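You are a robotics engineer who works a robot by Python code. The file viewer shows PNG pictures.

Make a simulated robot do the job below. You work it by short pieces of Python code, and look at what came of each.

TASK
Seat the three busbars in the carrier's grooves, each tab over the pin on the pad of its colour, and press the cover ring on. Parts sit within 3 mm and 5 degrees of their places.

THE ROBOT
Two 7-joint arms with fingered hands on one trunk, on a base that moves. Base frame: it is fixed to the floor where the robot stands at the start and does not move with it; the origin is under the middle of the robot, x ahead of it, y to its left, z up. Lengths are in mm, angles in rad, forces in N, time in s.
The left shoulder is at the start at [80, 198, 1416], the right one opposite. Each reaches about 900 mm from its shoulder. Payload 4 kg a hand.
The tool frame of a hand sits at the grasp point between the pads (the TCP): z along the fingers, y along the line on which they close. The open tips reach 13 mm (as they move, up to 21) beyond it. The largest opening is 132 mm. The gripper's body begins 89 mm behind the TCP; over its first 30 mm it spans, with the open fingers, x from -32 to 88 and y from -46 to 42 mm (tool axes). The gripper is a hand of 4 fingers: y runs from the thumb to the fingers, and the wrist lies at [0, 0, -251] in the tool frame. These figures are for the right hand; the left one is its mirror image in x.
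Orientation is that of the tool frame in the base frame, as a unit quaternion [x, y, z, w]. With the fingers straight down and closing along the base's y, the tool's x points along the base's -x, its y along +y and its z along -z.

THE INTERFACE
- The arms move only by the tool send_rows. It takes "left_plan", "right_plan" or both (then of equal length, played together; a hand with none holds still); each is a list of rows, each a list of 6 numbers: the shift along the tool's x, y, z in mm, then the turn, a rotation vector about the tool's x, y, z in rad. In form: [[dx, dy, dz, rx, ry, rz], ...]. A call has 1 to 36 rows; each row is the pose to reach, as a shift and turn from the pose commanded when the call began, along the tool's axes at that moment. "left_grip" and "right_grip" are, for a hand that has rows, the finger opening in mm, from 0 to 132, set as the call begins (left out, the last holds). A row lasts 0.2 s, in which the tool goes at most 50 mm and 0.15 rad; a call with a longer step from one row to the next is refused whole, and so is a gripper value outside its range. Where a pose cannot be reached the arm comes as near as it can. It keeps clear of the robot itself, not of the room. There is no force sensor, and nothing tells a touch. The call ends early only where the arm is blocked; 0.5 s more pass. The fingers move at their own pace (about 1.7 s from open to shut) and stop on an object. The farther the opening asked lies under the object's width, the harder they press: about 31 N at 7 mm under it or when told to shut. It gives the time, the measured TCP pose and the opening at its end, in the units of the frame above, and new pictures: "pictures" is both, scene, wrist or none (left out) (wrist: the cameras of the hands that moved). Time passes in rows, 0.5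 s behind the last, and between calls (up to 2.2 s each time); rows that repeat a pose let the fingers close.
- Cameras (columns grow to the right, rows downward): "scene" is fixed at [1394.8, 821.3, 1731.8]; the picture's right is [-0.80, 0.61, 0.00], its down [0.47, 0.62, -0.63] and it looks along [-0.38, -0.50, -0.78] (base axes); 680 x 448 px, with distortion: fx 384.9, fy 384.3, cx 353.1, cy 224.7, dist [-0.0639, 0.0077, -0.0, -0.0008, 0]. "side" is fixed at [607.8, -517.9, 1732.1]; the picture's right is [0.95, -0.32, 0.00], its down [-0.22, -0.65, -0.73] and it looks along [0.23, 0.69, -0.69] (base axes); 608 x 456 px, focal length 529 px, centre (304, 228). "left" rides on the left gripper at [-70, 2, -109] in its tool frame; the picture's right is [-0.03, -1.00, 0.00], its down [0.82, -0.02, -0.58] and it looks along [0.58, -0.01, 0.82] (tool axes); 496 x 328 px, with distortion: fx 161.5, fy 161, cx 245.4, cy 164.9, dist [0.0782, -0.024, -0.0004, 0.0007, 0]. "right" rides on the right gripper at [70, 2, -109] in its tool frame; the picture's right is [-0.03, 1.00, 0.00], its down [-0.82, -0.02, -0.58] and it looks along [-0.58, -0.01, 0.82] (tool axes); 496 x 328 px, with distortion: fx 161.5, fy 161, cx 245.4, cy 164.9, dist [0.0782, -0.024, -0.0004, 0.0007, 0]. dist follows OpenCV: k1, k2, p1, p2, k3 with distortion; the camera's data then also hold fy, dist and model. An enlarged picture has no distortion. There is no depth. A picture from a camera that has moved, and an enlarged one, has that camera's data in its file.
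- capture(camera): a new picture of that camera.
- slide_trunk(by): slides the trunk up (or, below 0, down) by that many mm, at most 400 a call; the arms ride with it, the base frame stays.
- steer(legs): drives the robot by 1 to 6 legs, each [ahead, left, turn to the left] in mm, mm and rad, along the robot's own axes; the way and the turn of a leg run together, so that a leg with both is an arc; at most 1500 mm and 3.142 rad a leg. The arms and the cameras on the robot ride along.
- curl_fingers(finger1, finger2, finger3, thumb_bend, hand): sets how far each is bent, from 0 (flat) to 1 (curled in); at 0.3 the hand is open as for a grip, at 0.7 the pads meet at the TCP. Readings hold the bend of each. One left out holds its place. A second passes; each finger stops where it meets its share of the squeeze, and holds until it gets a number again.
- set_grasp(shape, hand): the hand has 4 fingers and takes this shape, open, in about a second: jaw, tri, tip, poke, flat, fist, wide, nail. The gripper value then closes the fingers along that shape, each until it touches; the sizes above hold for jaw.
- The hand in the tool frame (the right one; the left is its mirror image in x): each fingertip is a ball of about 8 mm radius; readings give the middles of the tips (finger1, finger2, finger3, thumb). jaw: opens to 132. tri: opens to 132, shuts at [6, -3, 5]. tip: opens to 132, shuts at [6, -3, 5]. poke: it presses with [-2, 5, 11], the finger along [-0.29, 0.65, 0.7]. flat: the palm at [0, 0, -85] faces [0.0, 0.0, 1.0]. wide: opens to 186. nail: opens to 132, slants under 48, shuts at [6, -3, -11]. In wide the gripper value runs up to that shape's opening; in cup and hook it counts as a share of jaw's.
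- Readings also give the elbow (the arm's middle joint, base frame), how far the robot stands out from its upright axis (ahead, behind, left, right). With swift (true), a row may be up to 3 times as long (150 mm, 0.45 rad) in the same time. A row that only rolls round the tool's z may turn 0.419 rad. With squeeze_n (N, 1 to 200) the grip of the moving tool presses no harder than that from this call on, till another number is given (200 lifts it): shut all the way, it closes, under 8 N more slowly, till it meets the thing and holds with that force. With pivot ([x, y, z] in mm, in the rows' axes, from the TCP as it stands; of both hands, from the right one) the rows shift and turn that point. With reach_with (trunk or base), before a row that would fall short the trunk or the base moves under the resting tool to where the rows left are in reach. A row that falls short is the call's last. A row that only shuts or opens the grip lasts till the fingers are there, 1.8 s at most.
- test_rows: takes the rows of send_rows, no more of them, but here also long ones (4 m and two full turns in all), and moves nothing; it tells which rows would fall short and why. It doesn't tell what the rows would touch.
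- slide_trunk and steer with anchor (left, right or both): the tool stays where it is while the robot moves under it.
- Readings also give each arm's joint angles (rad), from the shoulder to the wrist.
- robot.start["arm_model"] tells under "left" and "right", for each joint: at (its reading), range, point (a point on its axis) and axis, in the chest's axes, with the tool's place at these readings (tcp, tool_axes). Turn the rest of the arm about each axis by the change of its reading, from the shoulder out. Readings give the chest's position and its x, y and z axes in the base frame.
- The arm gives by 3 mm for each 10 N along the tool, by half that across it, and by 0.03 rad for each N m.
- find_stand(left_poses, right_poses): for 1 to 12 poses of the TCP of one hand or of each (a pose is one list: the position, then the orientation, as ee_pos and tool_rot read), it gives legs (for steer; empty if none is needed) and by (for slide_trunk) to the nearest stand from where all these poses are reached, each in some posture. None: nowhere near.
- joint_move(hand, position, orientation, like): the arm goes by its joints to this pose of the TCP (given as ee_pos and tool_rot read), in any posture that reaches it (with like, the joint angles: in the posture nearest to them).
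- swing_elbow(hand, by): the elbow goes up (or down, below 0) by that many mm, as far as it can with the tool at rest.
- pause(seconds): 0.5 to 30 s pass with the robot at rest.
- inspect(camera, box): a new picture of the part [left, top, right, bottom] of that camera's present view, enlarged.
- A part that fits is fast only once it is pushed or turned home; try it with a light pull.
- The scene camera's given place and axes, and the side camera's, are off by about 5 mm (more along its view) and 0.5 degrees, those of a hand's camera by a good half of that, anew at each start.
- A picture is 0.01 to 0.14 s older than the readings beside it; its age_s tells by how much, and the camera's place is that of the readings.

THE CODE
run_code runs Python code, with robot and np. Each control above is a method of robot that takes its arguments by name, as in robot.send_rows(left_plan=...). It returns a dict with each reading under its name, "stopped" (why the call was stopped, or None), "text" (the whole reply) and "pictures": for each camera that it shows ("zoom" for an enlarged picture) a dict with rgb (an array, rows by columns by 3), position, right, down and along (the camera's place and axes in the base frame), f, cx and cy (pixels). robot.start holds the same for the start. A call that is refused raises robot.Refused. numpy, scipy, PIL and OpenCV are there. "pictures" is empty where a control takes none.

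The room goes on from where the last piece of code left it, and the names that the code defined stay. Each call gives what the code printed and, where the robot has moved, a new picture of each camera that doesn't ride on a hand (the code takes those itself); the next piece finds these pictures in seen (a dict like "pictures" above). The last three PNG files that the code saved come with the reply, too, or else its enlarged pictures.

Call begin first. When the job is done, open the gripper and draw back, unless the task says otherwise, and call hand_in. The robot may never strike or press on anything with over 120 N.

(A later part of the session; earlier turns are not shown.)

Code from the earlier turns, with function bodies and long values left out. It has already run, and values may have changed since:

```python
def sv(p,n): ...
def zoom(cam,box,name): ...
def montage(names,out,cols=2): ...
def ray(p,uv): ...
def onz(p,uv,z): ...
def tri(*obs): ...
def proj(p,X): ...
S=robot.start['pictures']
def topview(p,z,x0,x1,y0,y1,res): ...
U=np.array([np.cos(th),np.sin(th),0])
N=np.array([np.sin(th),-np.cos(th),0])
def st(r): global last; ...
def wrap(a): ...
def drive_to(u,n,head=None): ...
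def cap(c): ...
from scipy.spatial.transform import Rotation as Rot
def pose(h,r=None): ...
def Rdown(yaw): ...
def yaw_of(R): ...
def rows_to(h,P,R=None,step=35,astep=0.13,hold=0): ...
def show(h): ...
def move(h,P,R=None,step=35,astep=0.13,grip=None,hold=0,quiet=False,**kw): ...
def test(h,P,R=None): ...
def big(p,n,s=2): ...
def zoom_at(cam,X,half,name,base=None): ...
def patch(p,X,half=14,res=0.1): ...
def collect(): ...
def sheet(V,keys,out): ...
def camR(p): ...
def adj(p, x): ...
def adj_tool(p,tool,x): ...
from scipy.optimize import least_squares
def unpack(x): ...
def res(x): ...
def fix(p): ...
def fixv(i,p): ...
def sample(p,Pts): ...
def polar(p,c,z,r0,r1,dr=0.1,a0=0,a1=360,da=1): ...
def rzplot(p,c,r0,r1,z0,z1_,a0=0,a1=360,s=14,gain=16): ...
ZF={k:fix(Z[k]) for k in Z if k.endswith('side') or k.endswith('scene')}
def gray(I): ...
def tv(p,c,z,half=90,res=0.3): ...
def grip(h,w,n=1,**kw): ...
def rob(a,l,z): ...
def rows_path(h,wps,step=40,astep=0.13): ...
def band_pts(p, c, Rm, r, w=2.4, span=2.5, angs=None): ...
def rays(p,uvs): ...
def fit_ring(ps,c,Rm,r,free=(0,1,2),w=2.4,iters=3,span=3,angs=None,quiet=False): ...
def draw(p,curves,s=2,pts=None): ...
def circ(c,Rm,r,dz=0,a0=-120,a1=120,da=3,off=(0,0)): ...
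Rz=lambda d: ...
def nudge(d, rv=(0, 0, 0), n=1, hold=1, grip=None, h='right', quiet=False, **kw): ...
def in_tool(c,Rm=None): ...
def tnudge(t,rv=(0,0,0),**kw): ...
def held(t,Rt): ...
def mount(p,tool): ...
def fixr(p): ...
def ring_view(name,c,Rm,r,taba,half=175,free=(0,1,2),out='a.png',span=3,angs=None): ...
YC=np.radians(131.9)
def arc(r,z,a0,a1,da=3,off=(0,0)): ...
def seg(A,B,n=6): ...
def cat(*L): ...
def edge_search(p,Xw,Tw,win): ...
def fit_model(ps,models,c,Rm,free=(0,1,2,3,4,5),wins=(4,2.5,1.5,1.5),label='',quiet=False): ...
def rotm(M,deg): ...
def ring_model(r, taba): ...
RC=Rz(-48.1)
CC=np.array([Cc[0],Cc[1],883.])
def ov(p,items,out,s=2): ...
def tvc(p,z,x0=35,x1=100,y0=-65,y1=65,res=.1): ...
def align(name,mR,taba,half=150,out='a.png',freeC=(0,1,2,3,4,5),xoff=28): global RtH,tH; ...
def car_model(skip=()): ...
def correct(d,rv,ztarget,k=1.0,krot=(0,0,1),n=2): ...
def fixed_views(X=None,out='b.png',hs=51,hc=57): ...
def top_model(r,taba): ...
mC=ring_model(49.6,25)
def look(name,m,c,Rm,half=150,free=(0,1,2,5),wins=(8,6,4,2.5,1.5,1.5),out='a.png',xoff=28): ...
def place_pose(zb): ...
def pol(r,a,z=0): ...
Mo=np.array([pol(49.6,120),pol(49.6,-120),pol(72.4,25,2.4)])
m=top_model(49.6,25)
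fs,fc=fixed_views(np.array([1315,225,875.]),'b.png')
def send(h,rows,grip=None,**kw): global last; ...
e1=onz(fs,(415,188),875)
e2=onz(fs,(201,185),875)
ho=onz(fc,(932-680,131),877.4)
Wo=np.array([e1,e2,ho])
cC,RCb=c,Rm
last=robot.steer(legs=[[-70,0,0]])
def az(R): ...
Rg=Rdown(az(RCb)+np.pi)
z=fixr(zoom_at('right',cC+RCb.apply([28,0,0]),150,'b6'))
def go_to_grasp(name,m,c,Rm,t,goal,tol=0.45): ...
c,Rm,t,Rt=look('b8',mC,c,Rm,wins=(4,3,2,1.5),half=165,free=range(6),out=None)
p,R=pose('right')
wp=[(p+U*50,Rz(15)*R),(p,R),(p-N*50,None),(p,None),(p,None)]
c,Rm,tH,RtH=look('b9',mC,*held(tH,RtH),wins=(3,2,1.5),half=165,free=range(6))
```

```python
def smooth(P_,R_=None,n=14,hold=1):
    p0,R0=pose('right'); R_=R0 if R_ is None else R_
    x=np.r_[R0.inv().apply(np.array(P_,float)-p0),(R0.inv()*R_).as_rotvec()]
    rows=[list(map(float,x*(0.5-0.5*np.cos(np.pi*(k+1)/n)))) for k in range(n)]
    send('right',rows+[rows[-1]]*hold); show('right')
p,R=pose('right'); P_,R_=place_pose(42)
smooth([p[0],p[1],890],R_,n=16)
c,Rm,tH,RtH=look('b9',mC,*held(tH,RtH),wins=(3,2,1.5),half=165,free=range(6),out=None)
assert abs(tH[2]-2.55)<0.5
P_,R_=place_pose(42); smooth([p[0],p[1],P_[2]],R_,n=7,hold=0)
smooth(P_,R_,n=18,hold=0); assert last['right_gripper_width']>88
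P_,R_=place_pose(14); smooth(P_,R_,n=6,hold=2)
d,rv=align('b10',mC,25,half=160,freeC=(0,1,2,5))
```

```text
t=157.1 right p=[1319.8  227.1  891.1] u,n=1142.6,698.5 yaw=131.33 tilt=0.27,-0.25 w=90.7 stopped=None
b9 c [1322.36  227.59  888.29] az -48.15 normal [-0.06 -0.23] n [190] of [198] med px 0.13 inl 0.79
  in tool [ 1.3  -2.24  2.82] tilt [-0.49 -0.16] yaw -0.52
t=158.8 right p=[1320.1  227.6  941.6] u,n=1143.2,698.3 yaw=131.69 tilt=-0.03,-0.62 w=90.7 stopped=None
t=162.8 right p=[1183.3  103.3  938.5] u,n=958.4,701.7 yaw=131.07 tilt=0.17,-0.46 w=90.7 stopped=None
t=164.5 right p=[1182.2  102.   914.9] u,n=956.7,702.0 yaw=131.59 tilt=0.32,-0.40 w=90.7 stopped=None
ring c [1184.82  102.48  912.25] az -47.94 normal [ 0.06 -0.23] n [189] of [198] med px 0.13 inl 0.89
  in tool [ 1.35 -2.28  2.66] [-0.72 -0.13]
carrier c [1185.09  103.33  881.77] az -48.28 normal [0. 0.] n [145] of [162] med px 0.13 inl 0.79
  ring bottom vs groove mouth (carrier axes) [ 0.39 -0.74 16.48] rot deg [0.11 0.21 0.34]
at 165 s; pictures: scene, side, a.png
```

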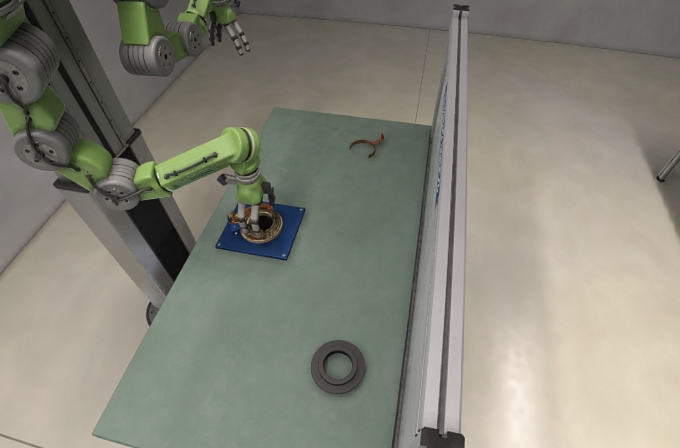

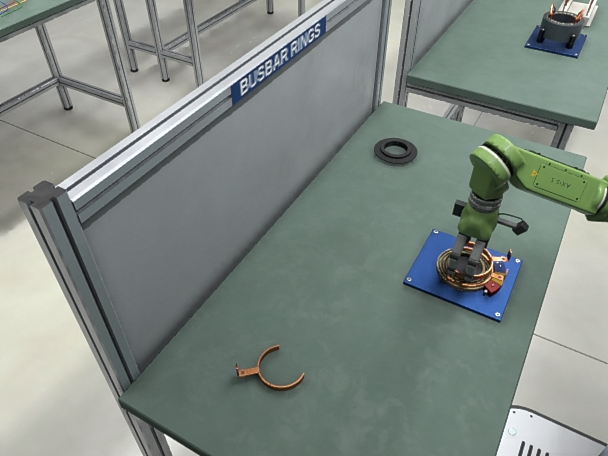

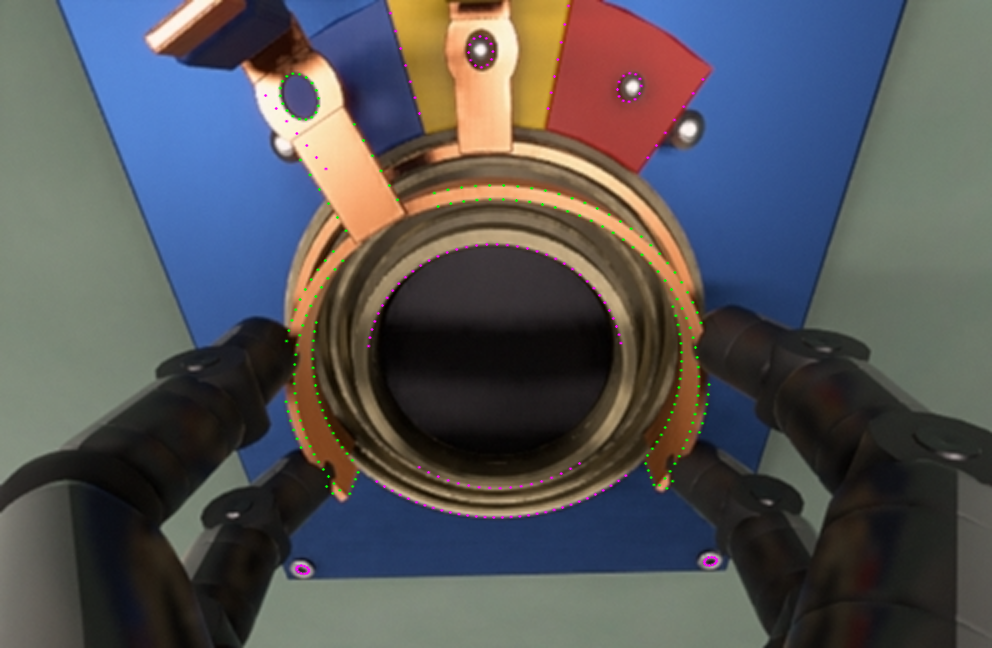

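```python
correct(d,rv,7,krot=(0,0,1),n=3)
d,rv=align('b11',mC,25,half=160,freeC=(0,1,2,5))
correct(d,rv,4.6,k=0.7,krot=(0,0,0),n=1)
d,rv=align('b12',mC,25,half=160,freeC=(0,1,2,5))
fs,fc=fixed_views()
```

```text
t=165.6 right p=[1183.   104.1  905.7] u,n=958.7,700.9 yaw=131.23 tilt=0.32,-0.40 w=90.7 stopped=None
ring c [1185.6   104.58  902.89] az -48.29 normal [-0.08 -0.16] n [191] of [198] med px 0.13 inl 0.81
  in tool [ 1.33 -2.27  2.82] [-0.58 -0.18]
carrier c [1185.8   103.9   881.53] az -48.18 normal [0. 0.] n [143] of [162] med px 0.11 inl 0.76
  ring bottom vs groove mouth (carrier axes) [-0.66  0.35  7.36] rot deg [ 0.16  0.06 -0.11]
t=166.3 right p=[1185.3  103.5  904.7] u,n=960.0,702.9 yaw=131.23 tilt=0.32,-0.40 w=90.7 stopped=None
ring c [1187.86  103.99  901.99] az -48.24 normal [ 0.12 -0.33] n [189] of [198] med px 0.14 inl 0.84
  in tool [ 1.3  -2.25  2.72] [-0.84 -0.14]
carrier c [1186.92  103.83  883.15] az -48.15 normal [0. 0.] n [148] of [162] med px 0.16 inl 0.79
  ring bottom vs groove mouth (carrier axes) [0.43 0.84 4.84] rot deg [ 0.13  0.33 -0.09]
at 166 s; pictures: scene, side, a.png, b.png
```

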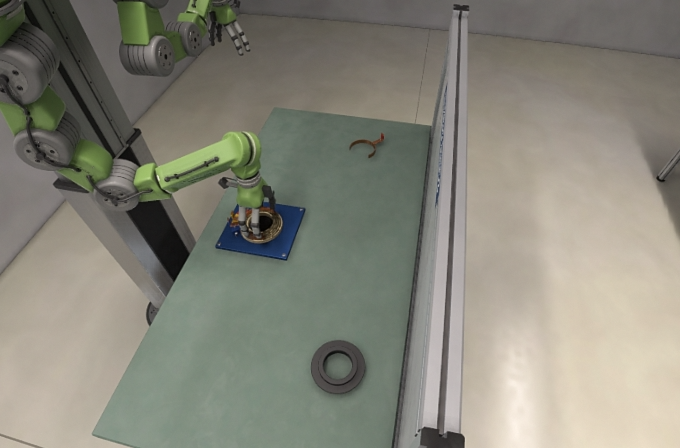

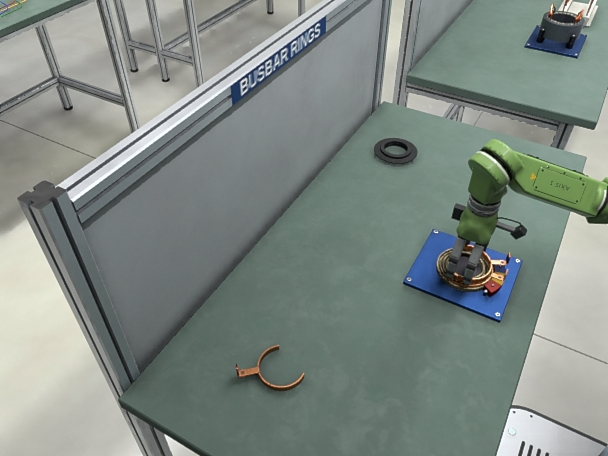

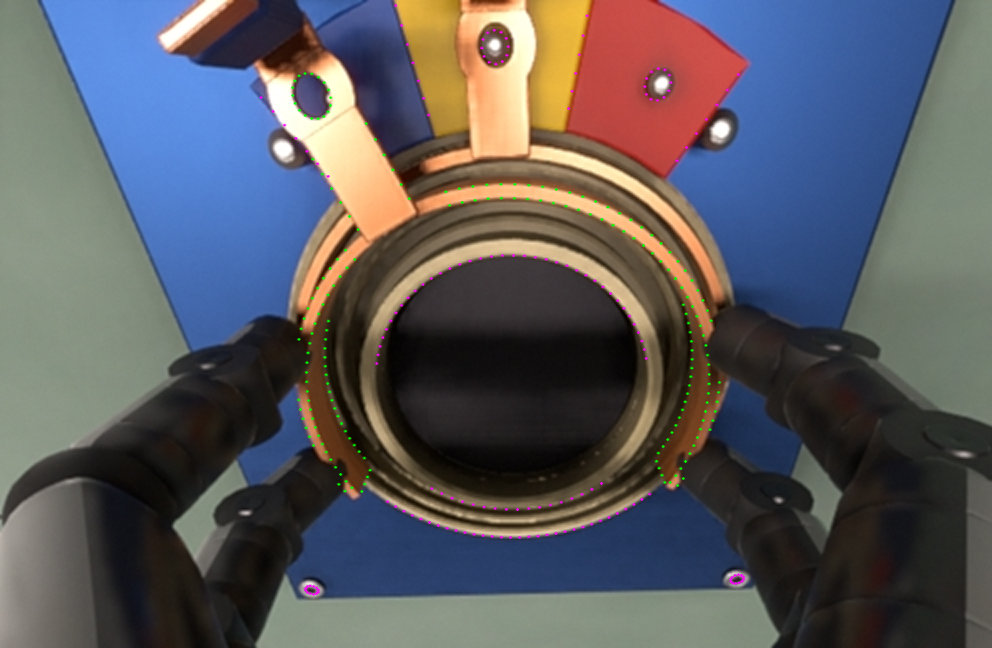

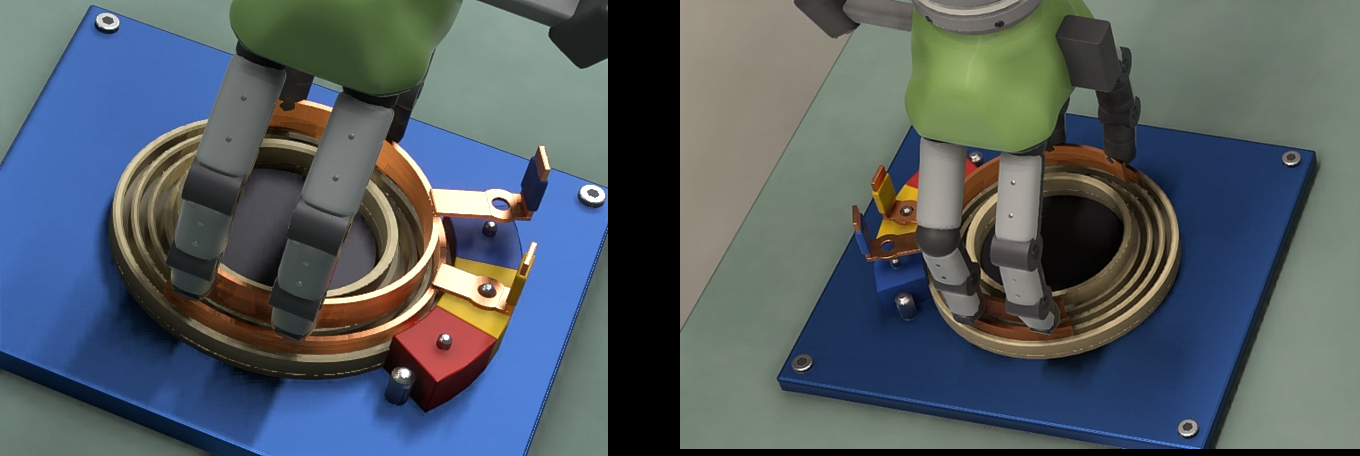

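```python
import io,contextlib
def qalign(name,m,taba,**kw):
    with contextlib.redirect_stdout(io.StringIO()): d,rv=align(name,m,taba,half=160,freeC=(0,1,2,5),**kw)
    print('d',d,'rot',rv,'in tool',tH,'w',last['right_gripper_width']); return d,rv
def servo(name,m,taba,d,rv,zt,tol=0.3,n=7,k=0.6):
    for i in range(n):
        if abs(d[0])<tol and abs(d[1])<tol and abs(d[2]-zt)<0.45: break
        nudge(RC.apply([-d[0]*k,-d[1]*k,(zt-d[2])*0.7]),n=1,hold=2,quiet=True)
        d,rv=qalign(name,m,taba)
    return d,rv
d,rv=servo('b13',mC,25,d,rv,4.2)
```

```text
d [-0.39  0.17  3.79] rot [ 0.17  0.17 -0.11] in tool [ 1.32 -2.26  2.81] w 90.7
d [0.68 0.62 4.38] rot [ 0.08  0.29 -0.1 ] in tool [ 1.31 -2.24  2.72] w 90.7
d [-0.19 -0.45  3.91] rot [ 0.4   0.06 -0.14] in tool [ 1.32 -2.24  2.91] w 90.7
d [-0.11 -0.34  4.04] rot [ 0.33  0.05 -0.15] in tool [ 1.32 -2.25  2.9 ] w 90.7
d [-0.11 -0.15  4.48] rot [ 0.34  0.14 -0.14] in tool [ 1.32 -2.25  2.88] w 90.7
at 170 s; pictures: scene, side, a.png
```

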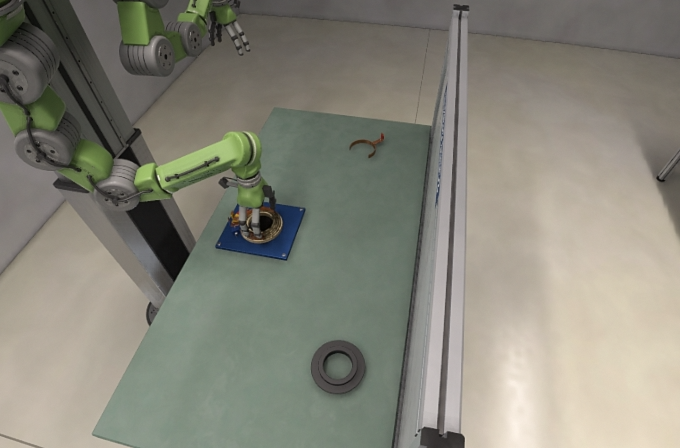

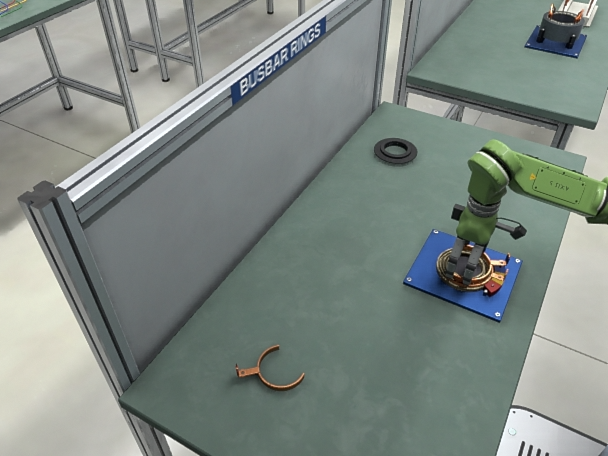

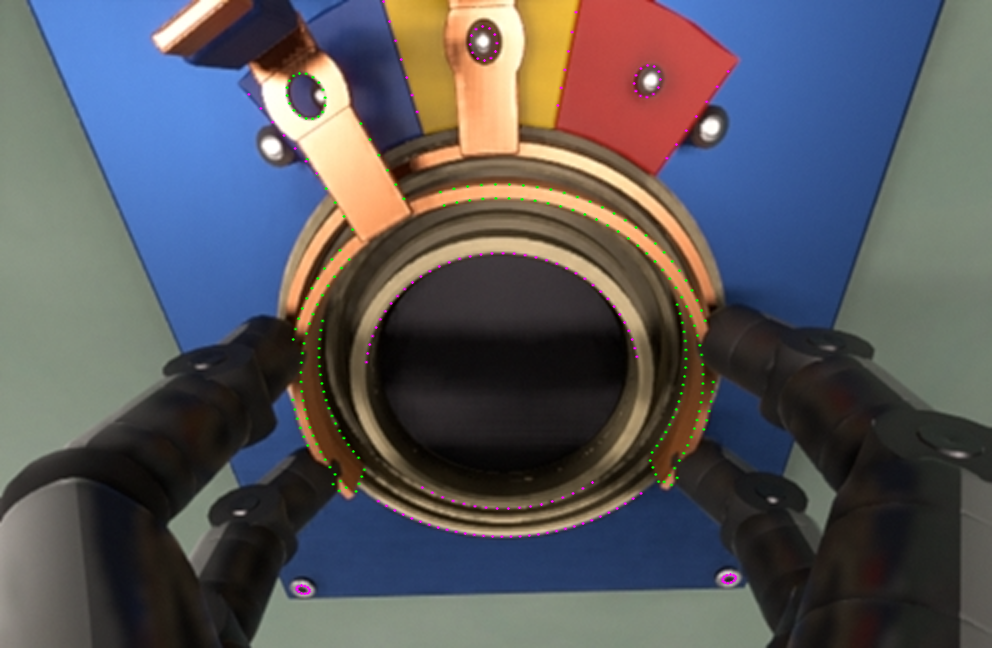

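```python
for i in range(4):
    z0=d[2]
    nudge(RC.apply([-d[0]*.5,-d[1]*.5,-1.1]),n=1,hold=2,quiet=True); d,rv=qalign('b14',mC,25)
    if max(abs(d[0]),abs(d[1]))>0.9: break
print(last['right_fingertips'])
fs,fc=fixed_views()
```

```text
d [ 0.03 -0.    3.64] rot [ 0.18  0.24 -0.15] in tool [ 1.33 -2.28  2.73] w 90.7
d [0.1  0.07 2.8 ] rot [ 0.19  0.31 -0.11] in tool [ 1.34 -2.27  2.73] w 90.7
d [-0.01  0.48  1.46] rot [ 0.15  0.33 -0.06] in tool [ 1.31 -2.21  2.75] w 90.7
d [0.03 0.38 1.25] rot [ 0.19  0.42 -0.13] in tool [ 1.29 -2.25  2.69] w 90.6
[[18.1, 51.5, 6.1], [-18.2, 51.2, 6.7], [-18.0, -54.0, 5.1], [19.4, -55.2, 6.1]]
at 173 s; pictures: scene, side, a.png, b.png
```

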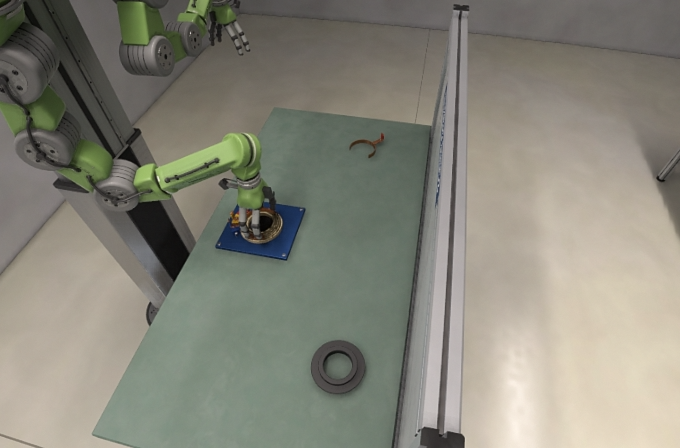

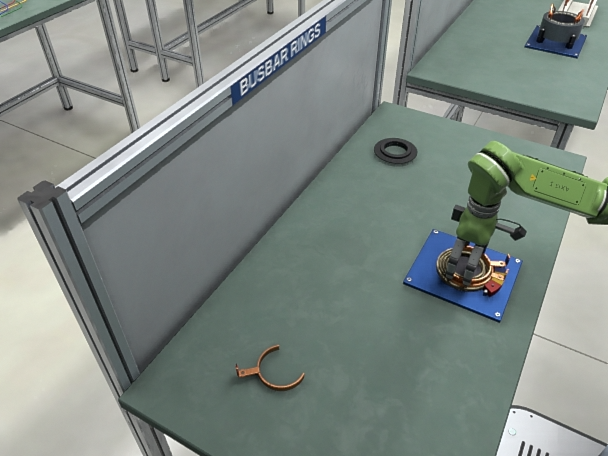

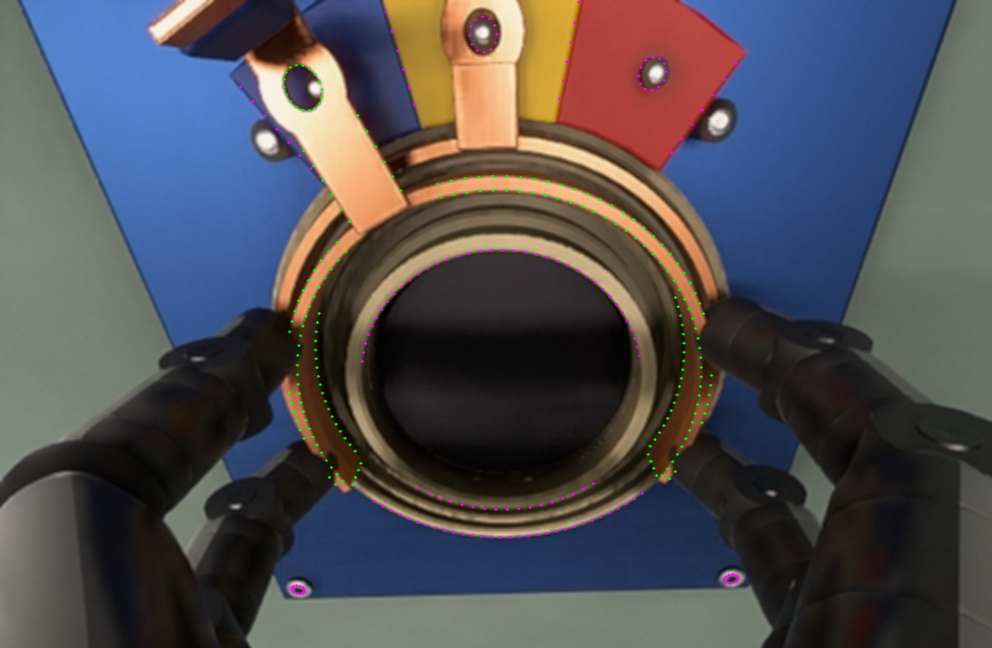

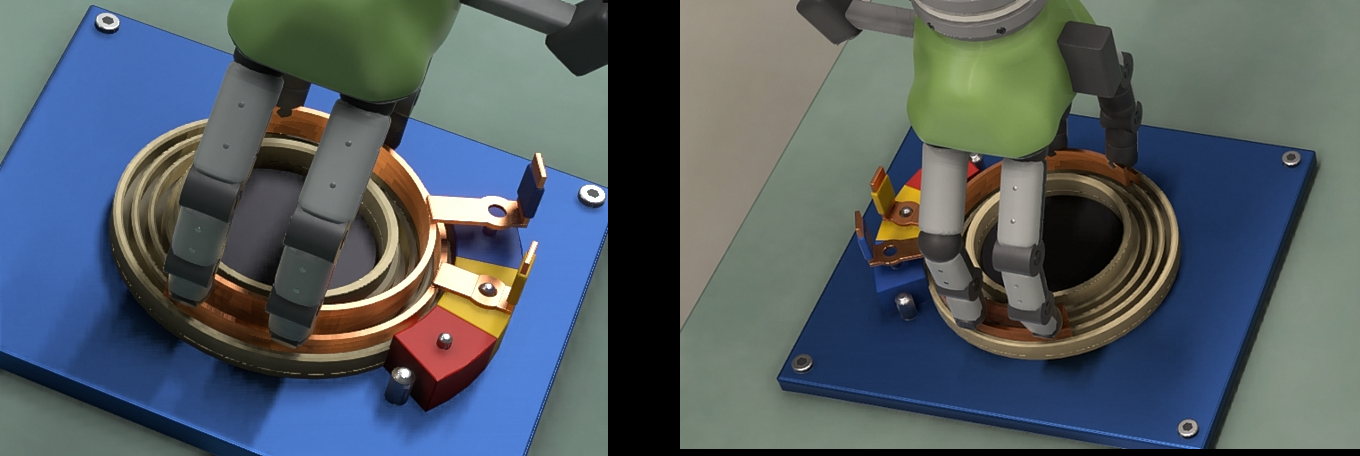

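```python
nudge(RC.apply([0,-0.3,-0.8]),n=1,hold=2,quiet=True); d,rv=qalign('b15',mC,25)
if max(abs(d[0]),abs(d[1]))<0.6:
    grip('right',100,2)
    nudge([0,0,28],n=3,hold=1)
    z=fixr(zoom_at('right',CC+RC.apply([30,0,0]),130,'b16')); big(z,'a.png')
    fs,fc=fixed_views()
```

```text
d [-0.08  0.27  1.12] rot [ 0.04  0.59 -0.11] in tool [ 1.31 -2.48  2.69] w 90.5
right w 103.0 bend [0.4, 0.4, 0.38, 0.38] tips [[17.4, 57.4, 7.3], [-18.3, 56.4, 5.8], [-17.3, -60.0, 5.7], [18.6, -59.6, 6.3]]
t=176.8 right p=[1182.9  103.4  925.9] u,n=958.1,701.4 yaw=131.23 tilt=0.32,-0.40 w=98.4 stopped=None
at 177 s; pictures: scene, side, a.png, b.png
```

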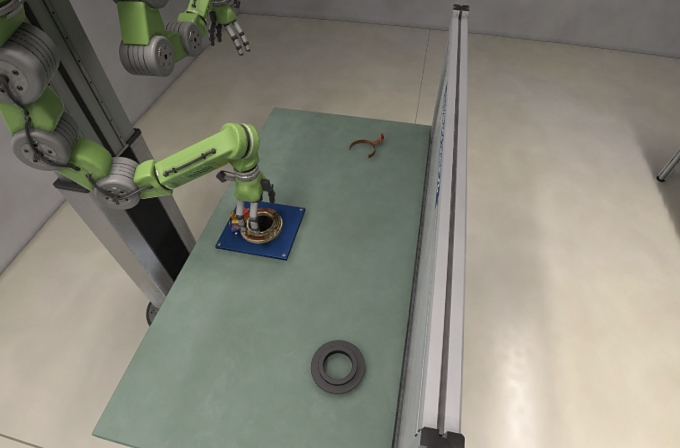

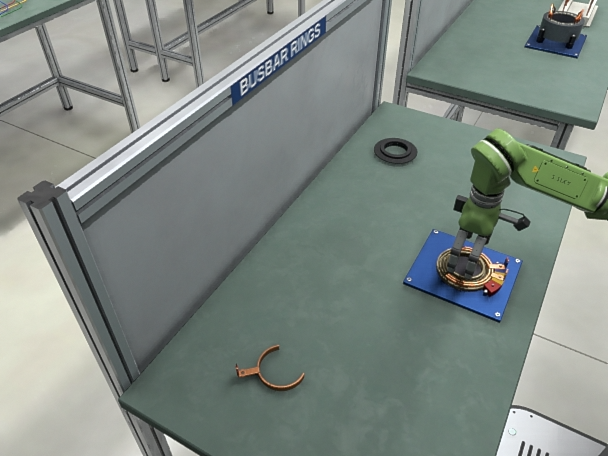

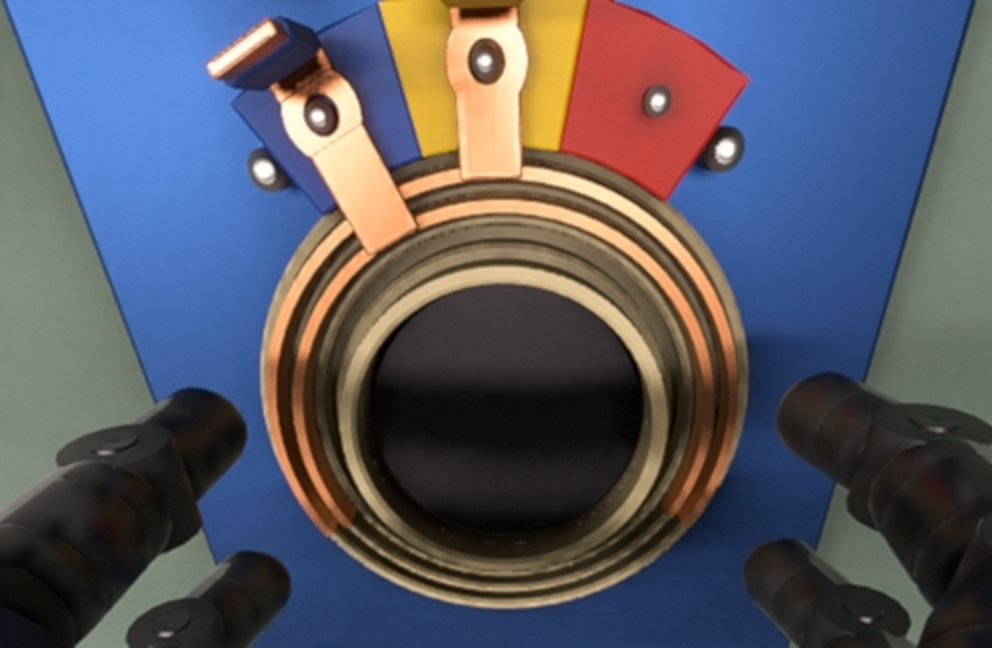

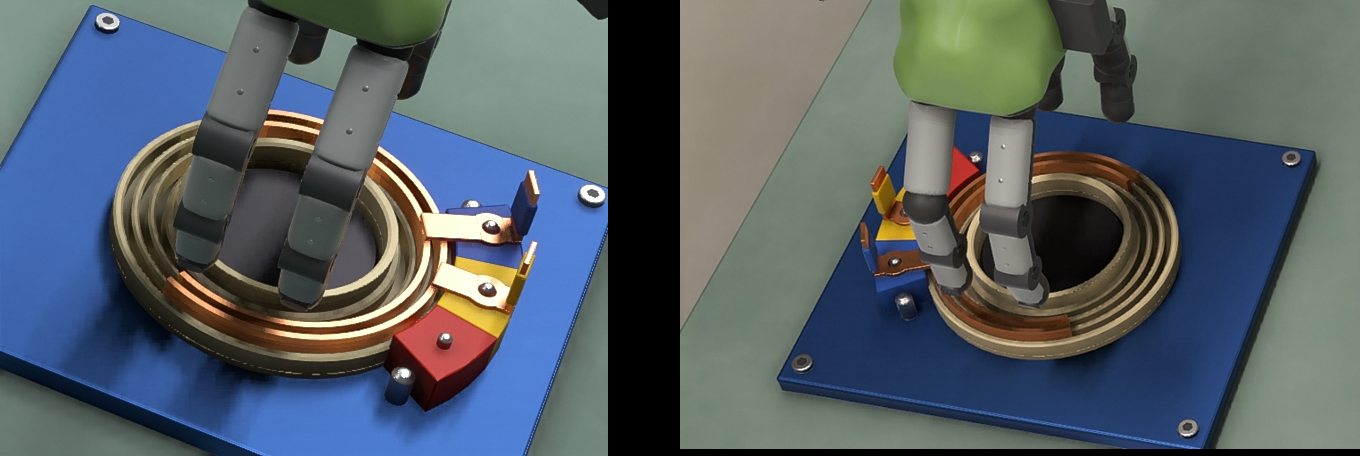

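```python
p,R=pose('right'); move('right',[p[0],p[1],1000],Rdown(YC))
move('right',CC-90*N+[0,0,150],Rdown(YC))
fs,fc=fixed_views()
m=top_model(49.6,25); fit_model([fs,fc],[m,m],CC+[0,0,6],RC,wins=(2,1.5,1.5),label='blue')
m=top_model(43.6,-25); cA,RA,_,_=fit_ring([ZF['A_side']],[741,3,875],Rz(200),43.6,free=(0,1))
cA,RA=fit_model([ZF['A_side']],[m],cA,Rz(200),free=(0,1,5),wins=(5,3,2,1.5),label='red'); ov(ZF['A_side'],[(cA,RA,m,(0,255,0))],'a.png')
AM=robot.start['arm_model']['right']
def fk(q):
    P_=np.array(AM['tcp'],float); R_=np.array(AM['tool_axes']).T
    for i in range(6,-1,-1):
        a=np.array(AM['axis'][i]); o=np.array(AM['point'][i]); M=Rot.from_rotvec(a/np.linalg.norm(a)*(q[i]-AM['at'][i])).as_matrix()
        P_=o+M@(P_-o); R_=M@R_
    return P_,Rot.from_matrix(R_)
def ik(Pw,Rw,u,n,head,q0,cz=1425):
    Rb=Rot.from_euler('z',head); Pc=Rb.inv().apply(np.array(Pw)-(u*U+n*N+[0,0,cz])); Rc=Rb.inv()*Rw
    lo,hi=np.array(AM['range']).T; lo=lo+.03; hi=hi-.03; lo[6]=-6;hi[6]=6
    def rs(q): P_,R_=fk(q); return np.r_[P_-Pc,(R_*Rc.inv()).as_rotvec()*200,(q-q0)[:6]*0.3]
    s=least_squares(rs,np.clip(q0,lo+.01,hi-.01),bounds=(lo,hi)); return s.x,np.linalg.norm(s.fun[:6])
print(last['right_joint angles'])
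q0=np.array([-0.106,0.569,0.257,0.785,2.499,1.965,2.25])
for u,n,hd in [(700,1030,131),(700,1030,170),(600,1100,131),(450,1180,131),(350,1180,131),(250,1150,110),(700,1000,190)]:
    print(u,n,hd,*ik([cA[0],cA[1],878],Rdown(az(RA)+np.pi),u,n,np.radians(hd),q0))
```

```text
t=177.8 right p=[1183.   102.2 1000.4] u,n=957.4,702.3 yaw=131.59 tilt=0.10,-0.05 w=98.9 stopped=None
t=178.8 right p=[1124.9  171.9 1032.8] u,n=959.6,611.6 yaw=132.10 tilt=0.12,-0.30 w=98.9 stopped=None
blue c [1186.13  103.28  888.97] az -48.33 normal [-0.23  0.29] n [172, 166] of [172, 172] med px 0.24 inl 0.88
ring c [741.75   2.33 875.  ] r 43.6 normal(deg) [0. 0.] n [77] med res 0.06
red c [741.7    2.27 875.  ] az -160.03 normal [0. 0.] n [174] of [174] med px 0.19 inl 0.99
[-0.314, -0.133, 1.063, 1.056, 2.054, 2.63, 0.785]
700 1030 131 [-0.63  1.09 -0.21  0.33  2.73  1.44  3.73] 0.2419185909834107
700 1030 170 [0.08 0.09 0.4  1.2  2.43 2.09 3.4 ] 0.0005206766557896996
600 1100 131 [-0.42  1.1  -0.21  0.33  2.74  1.41  3.53] 6.570225737548339
450 1180 131 [-0.15  1.11 -0.21  0.33  2.77  1.33  3.28] 28.1262119047669
350 1180 131 [ 0.02  1.11 -0.21  0.33  2.76  1.34  3.12] 24.308809036796035
250 1150 110 [-0.22  1.12 -0.21  0.33  2.81  1.21  3.03] 57.42174072403709
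700 1000 190 [ 0.5  -0.2   0.46  1.5   2.37  2.19  3.26] 0.0007038511900200969
at 179 s; pictures: scene, side, b.png, a.png
```

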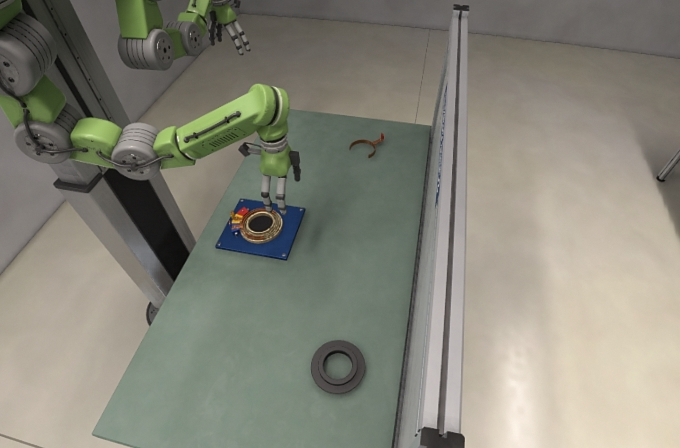

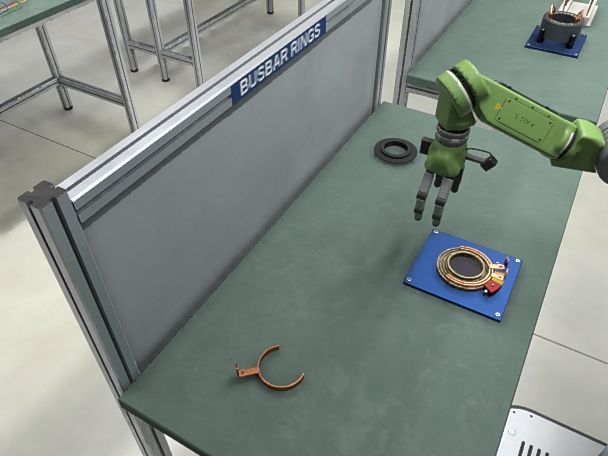

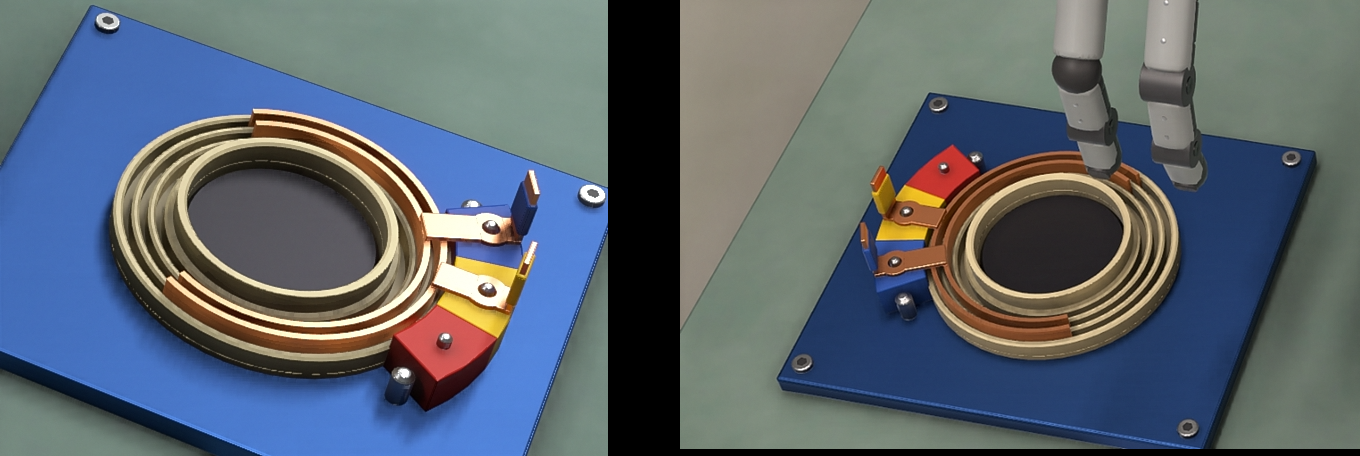

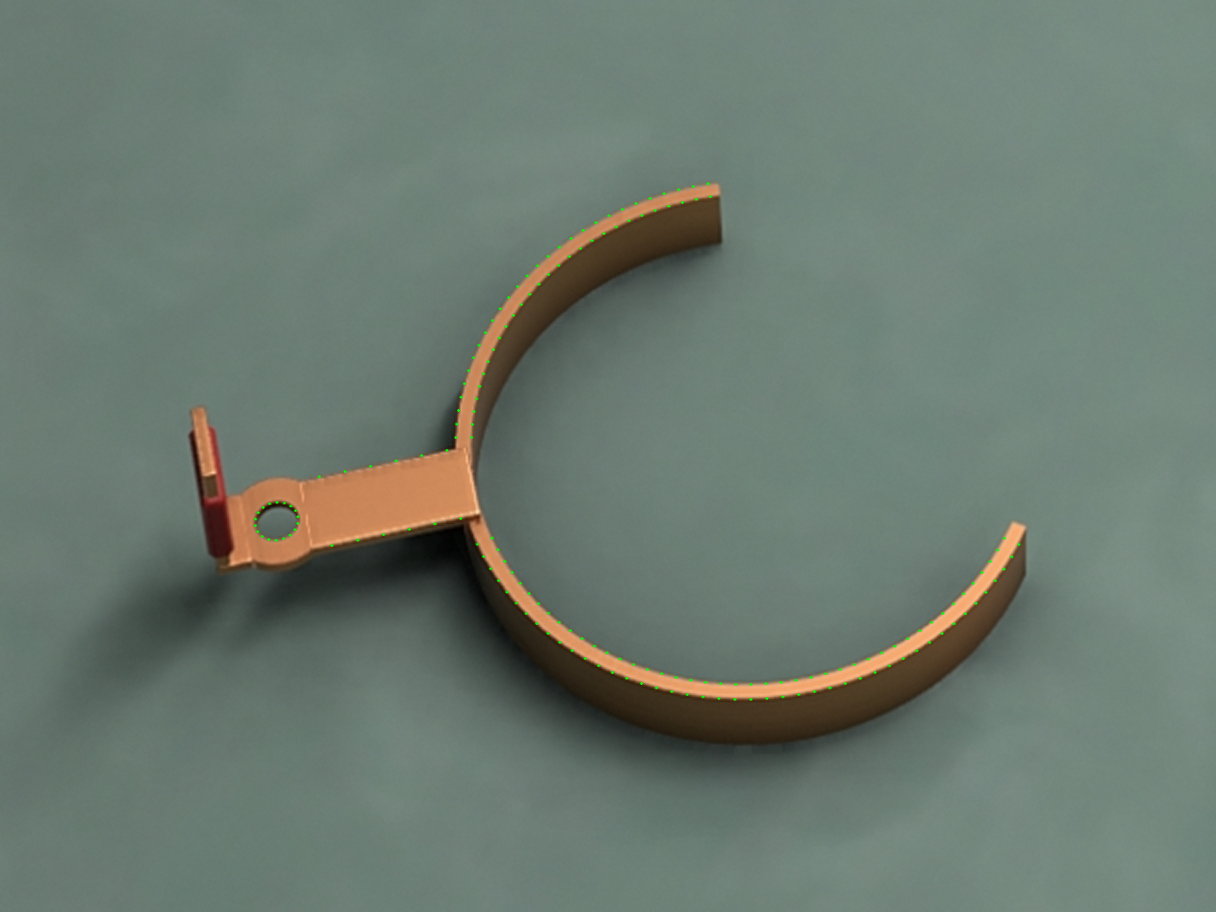

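```python
for uv in [(272,73),(210,133)]:
    X=onz(S['right'],uv,0); print('leg',X@U,X@N)
for uv in [(247,130),(333,130),(290,97),(290,106)]: print('base edge',[onz(S['left'],uv,z)[:2] for z in(50,220)])
for u,n,hd,cz in [(760,1020,131,1425),(760,1020,131,1330),(780,1020,131,1300),(780,1040,145,1350),(800,1040,150,1400),(760,1040,150,1425)]:
    print(u,n,hd,cz,*ik([cA[0],cA[1],878],Rdown(az(RA)+np.pi),u,n,np.radians(hd),q0,cz))
print(last['chest position'],last['left_ee_pos'],last['left_elbow'],last['stands out'])
```

```text
leg 384.03821135287217 229.64297407282945
leg 379.2708068095922 813.6763411726154
base edge [array([ 12.09, 224.51]), array([ 84.64, 227.97])]
base edge [array([  21.56, -354.9 ]), array([  92.57, -257.32])]
base edge [array([227.26, -27.94]), array([264.85,  16.53])]
base edge [array([175.35, -38.21]), array([221.38,   7.93])]
760 1020 131 1425 [-0.72  1.1  -0.21  0.33  2.76  1.37  3.85] 18.021481177106462
760 1020 131 1330 [-0.72  0.99  0.04  0.49  2.56  1.84  3.65] 0.001823543515583058
780 1020 131 1300 [-0.75  1.1  -0.01  0.43  2.56  1.85  3.67] 0.0029959205435617065
780 1040 145 1350 [-0.5   0.8   0.16  0.62  2.53  1.91  3.64] 0.0005884029698352389
800 1040 150 1400 [-0.44  0.89  0.    0.5   2.64  1.67  3.78] 0.0018993335770608637
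760 1040 150 1425 [-0.39  0.7   0.1   0.64  2.61  1.73  3.7 ] 0.0006210875494993501
[1399.5, -234.3, 1432.8] [916.3, -581.6, 1072.4] [1132.4, -376.0, 1229.8] [550.0, 275.0, 685.0, 281.0]
at 179 s; pictures: none, as the robot has not moved
```

```python
drive_to(750,1045,np.radians(148)); show('right'); print(last['right_joint angles'])
p,R=pose('right'); y0=yaw_of(R)%(2*np.pi); yA=az(RA)%(2*np.pi)+np.pi
print(np.degrees([y0,yA]))
wp=[(p+(np.array([cA[0],cA[1],960])-p)*s,Rdown(y0+(yA-y0)*s)) for s in np.linspace(0,1,5)[1:]]
for k in(0,2):
    rows=rows_path('right',wp[k:k+2],astep=0.14)
    tx=robot.test_rows(right_plan=rows)['text']; print(tx.split('\n')[0])
    assert tx.startswith('every')
    send('right',rows); show('right'); print(last['right_joint angles'])
```

```text
t 181.8 stopped None base (1260.9, -290.3, 2.589) u,n 758 1049
t=181.8 right p=[ 878.    18.4 1034.1] u,n=672.7,564.5 yaw=148.68 tilt=0.00,0.00 w=99.0 stopped=None
[-0.314, -0.136, 1.061, 1.061, 2.056, 2.627, 0.787]
[148.68 379.97]
every row is in reach
t=185.5 right p=[809.4  10.6 999. ] u,n=616.0,525.2 yaw=-95.75 tilt=-0.17,-0.15 w=99.0 stopped=None
[-0.365, 0.106, 1.018, 0.644, 2.365, 2.206, -0.873]
every row is in reach
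t=189.7 right p=[742.8   3.4 958. ] u,n=561.1,486.7 yaw=20.04 tilt=0.19,0.27 w=99.0 stopped=None
[-0.403, 0.527, 0.74, 0.234, 2.569, 1.815, -2.644]
at 190 s; pictures: scene, side
```

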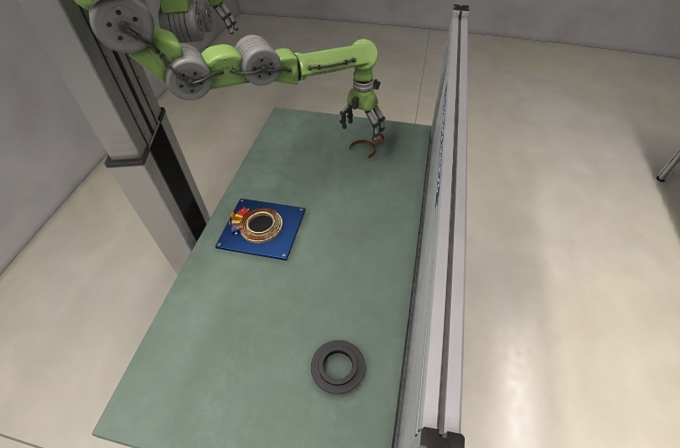

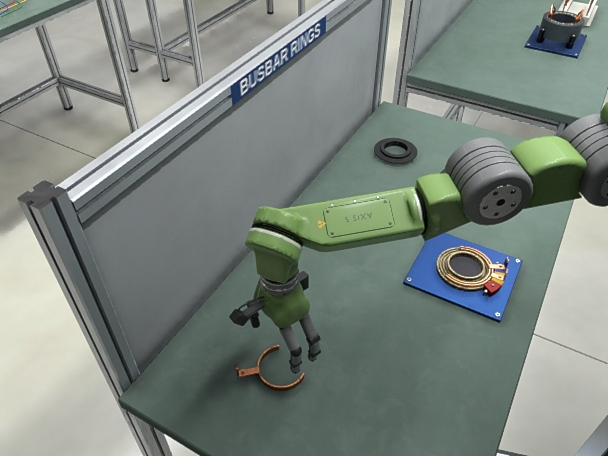

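```python
mA=ring_model(43.6,-25); Rg=Rdown(az(RA)+np.pi)
move('right',[cA[0],cA[1],905],Rg,step=15,hold=2)
z=fixr(zoom_at('right',cA+RA.apply([28,0,0]),150,'r1'))
c,_=fit_model([z],[mA],cA,RA,free=(0,1,2),wins=(8,6,4,2.5),label='pos')
c,Rm,t,Rt=look('r1',mA,c,RA,wins=(3,2.5,1.5,1.5),out='b.png')
assert np.abs(t[:2]).max()<5 and abs(t[2]-30)<4
c,Rm,t,Rt=go_to_grasp('r2',mA,c,Rm,t,np.array([1.2,-1.8,3.0]))
```

```text
t=191.7 right p=[740.4   2.  904.5] u,n=558.4,486.2 yaw=19.92 tilt=-0.25,0.07 w=99.0 stopped=None
pos c [736.49   1.   874.7 ] az -160.03 normal [0. 0.] n [197] of [200] med px 0.27 inl 0.86
r1 c [736.48   0.94 874.47] az -160.32 normal [0. 0.] n [194] of [200] med px 0.24 inl 0.93
  in tool [ 3.94  0.26 30.04] tilt [-0.21 -0.15] yaw 0.25
t=192.7 right p=[738.4   2.2 879.3] u,n=557.0,484.7 yaw=19.92 tilt=-0.13,0.09 w=99.0 stopped=None
r2 c [737.75   0.87 874.66] az -160.28 normal [0. 0.] n [196] of [200] med px 0.19 inl 0.91
  in tool [ 1.06 -1.04  4.64] tilt [-0.09 -0.13] yaw 0.20
t=193.4 right p=[736.6   3.  878.4] u,n=556.2,482.9 yaw=19.92 tilt=-0.13,0.09 w=99.0 stopped=None
r2 c [736.2    0.75 875.32] az -160.29 normal [0. 0.] n [194] of [200] med px 0.23 inl 0.92
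  in tool [ 1.13 -1.98  3.08] tilt [-0.09 -0.13] yaw 0.22
at 193 s; pictures: scene, side, b.png, a.png
```

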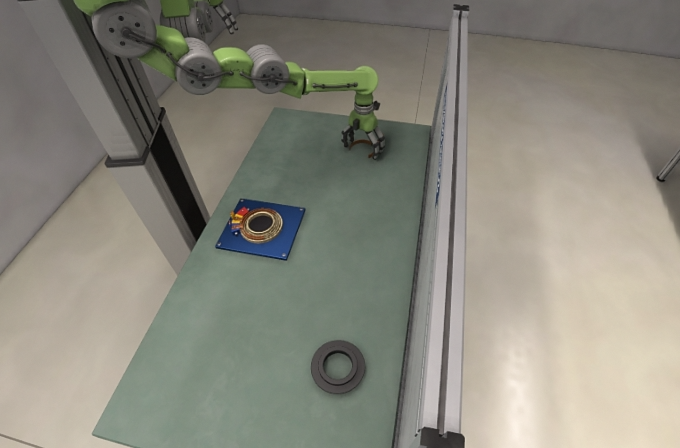

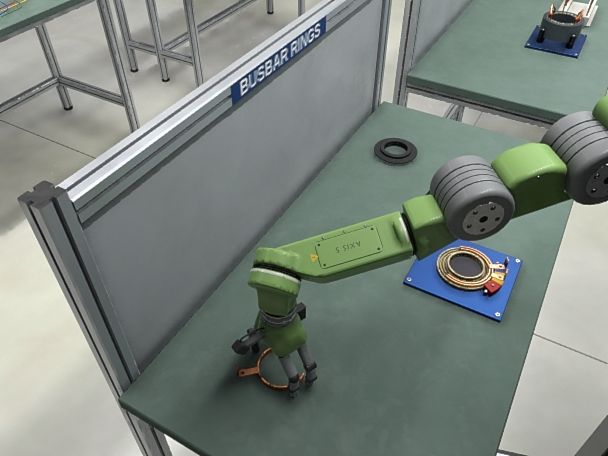

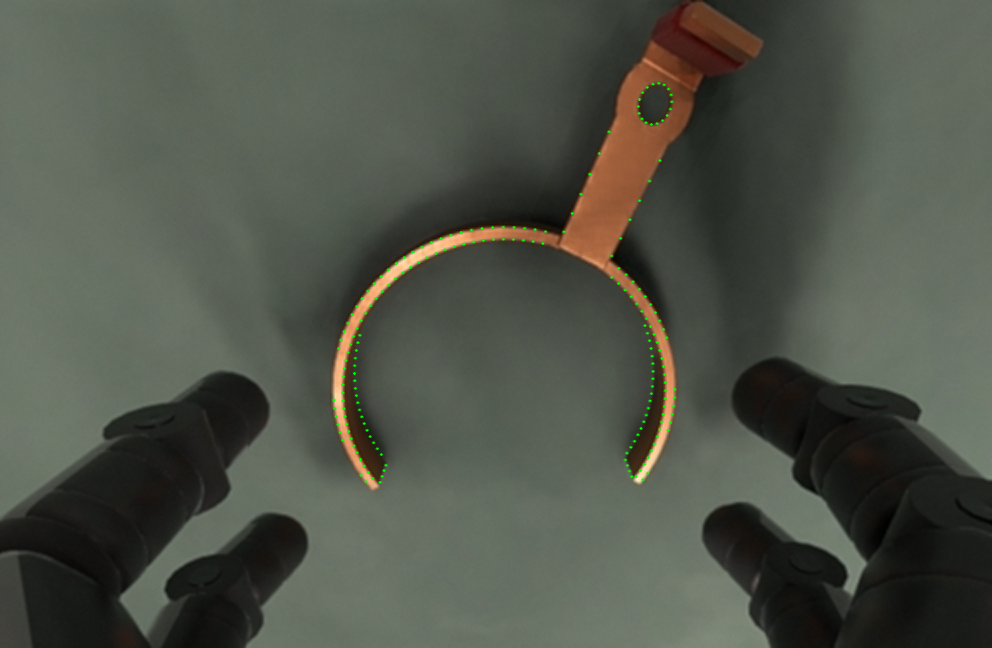

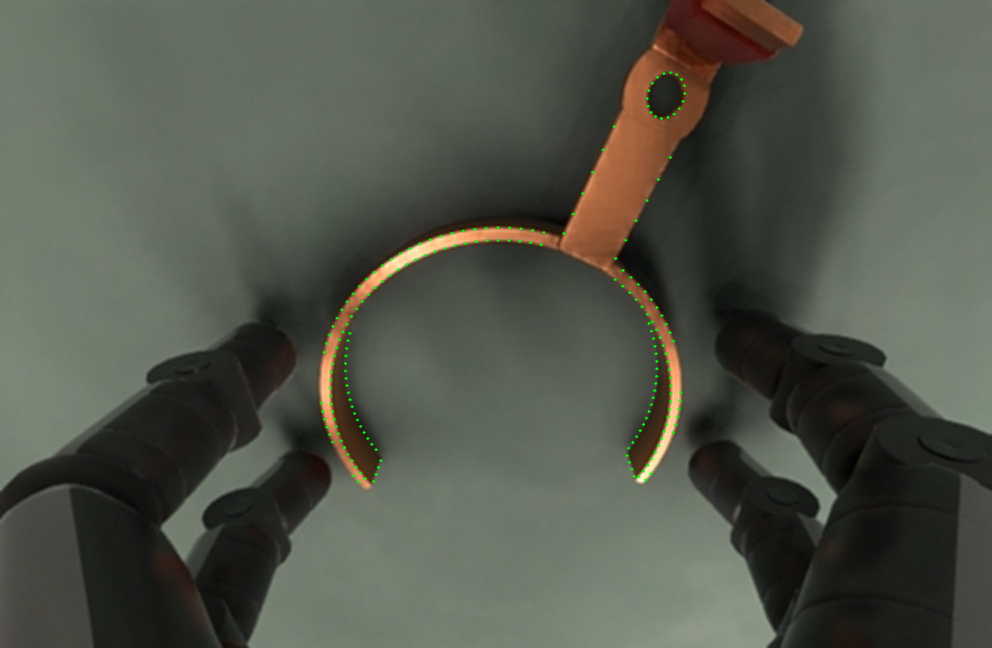

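```python
grip('right',67,squeeze_n=12); grip('right',None,2)
c,Rm,t,Rt=look('r3',mA,c,Rm,wins=(4,3,2,1.5),half=165,free=range(6),out=None)
nudge([0,0,6],n=2,hold=2)
c,Rm,tH,RtH=look('r3',mA,*held(t,Rt),wins=(3,2,1.5),half=165,free=range(6)); print(last['right_fingertips'])
```

```text
right w 78.1 bend [0.47, 0.48, 0.46, 0.46] tips [[17.6, 44.1, 4.3], [-17.9, 45.6, 4.9], [-18.1, -47.4, 5.3], [18.7, -48.5, 5.2]]
right w 78.1 bend [0.47, 0.48, 0.46, 0.46] tips [[17.6, 44.1, 4.3], [-17.9, 45.6, 4.9], [-18.1, -47.4, 5.3], [18.7, -48.5, 5.2]]
r3 c [736.29   0.53 875.92] az -158.67 normal [-0.53 -0.45] n [187] of [200] med px 0.22 inl 0.88
  in tool [ 1.13 -2.23  2.37] tilt [-0.74  0.11] yaw -1.41
t=196.4 right p=[736.9   3.2 883.4] u,n=556.6,483.0 yaw=19.92 tilt=-0.13,0.09 w=78.1 stopped=None
r3 c [736.61   0.75 880.95] az -158.68 normal [-1.02 -0.45] n [190] of [200] med px 0.23 inl 0.91
  in tool [ 1.1  -2.21  2.44] tilt [-1.2  -0.06] yaw -1.40
[[17.6, 44.1, 4.3], [-17.9, 45.6, 4.9], [-18.1, -47.4, 5.3], [18.7, -48.5, 5.2]]
at 196 s; pictures: scene, side, a.png
```

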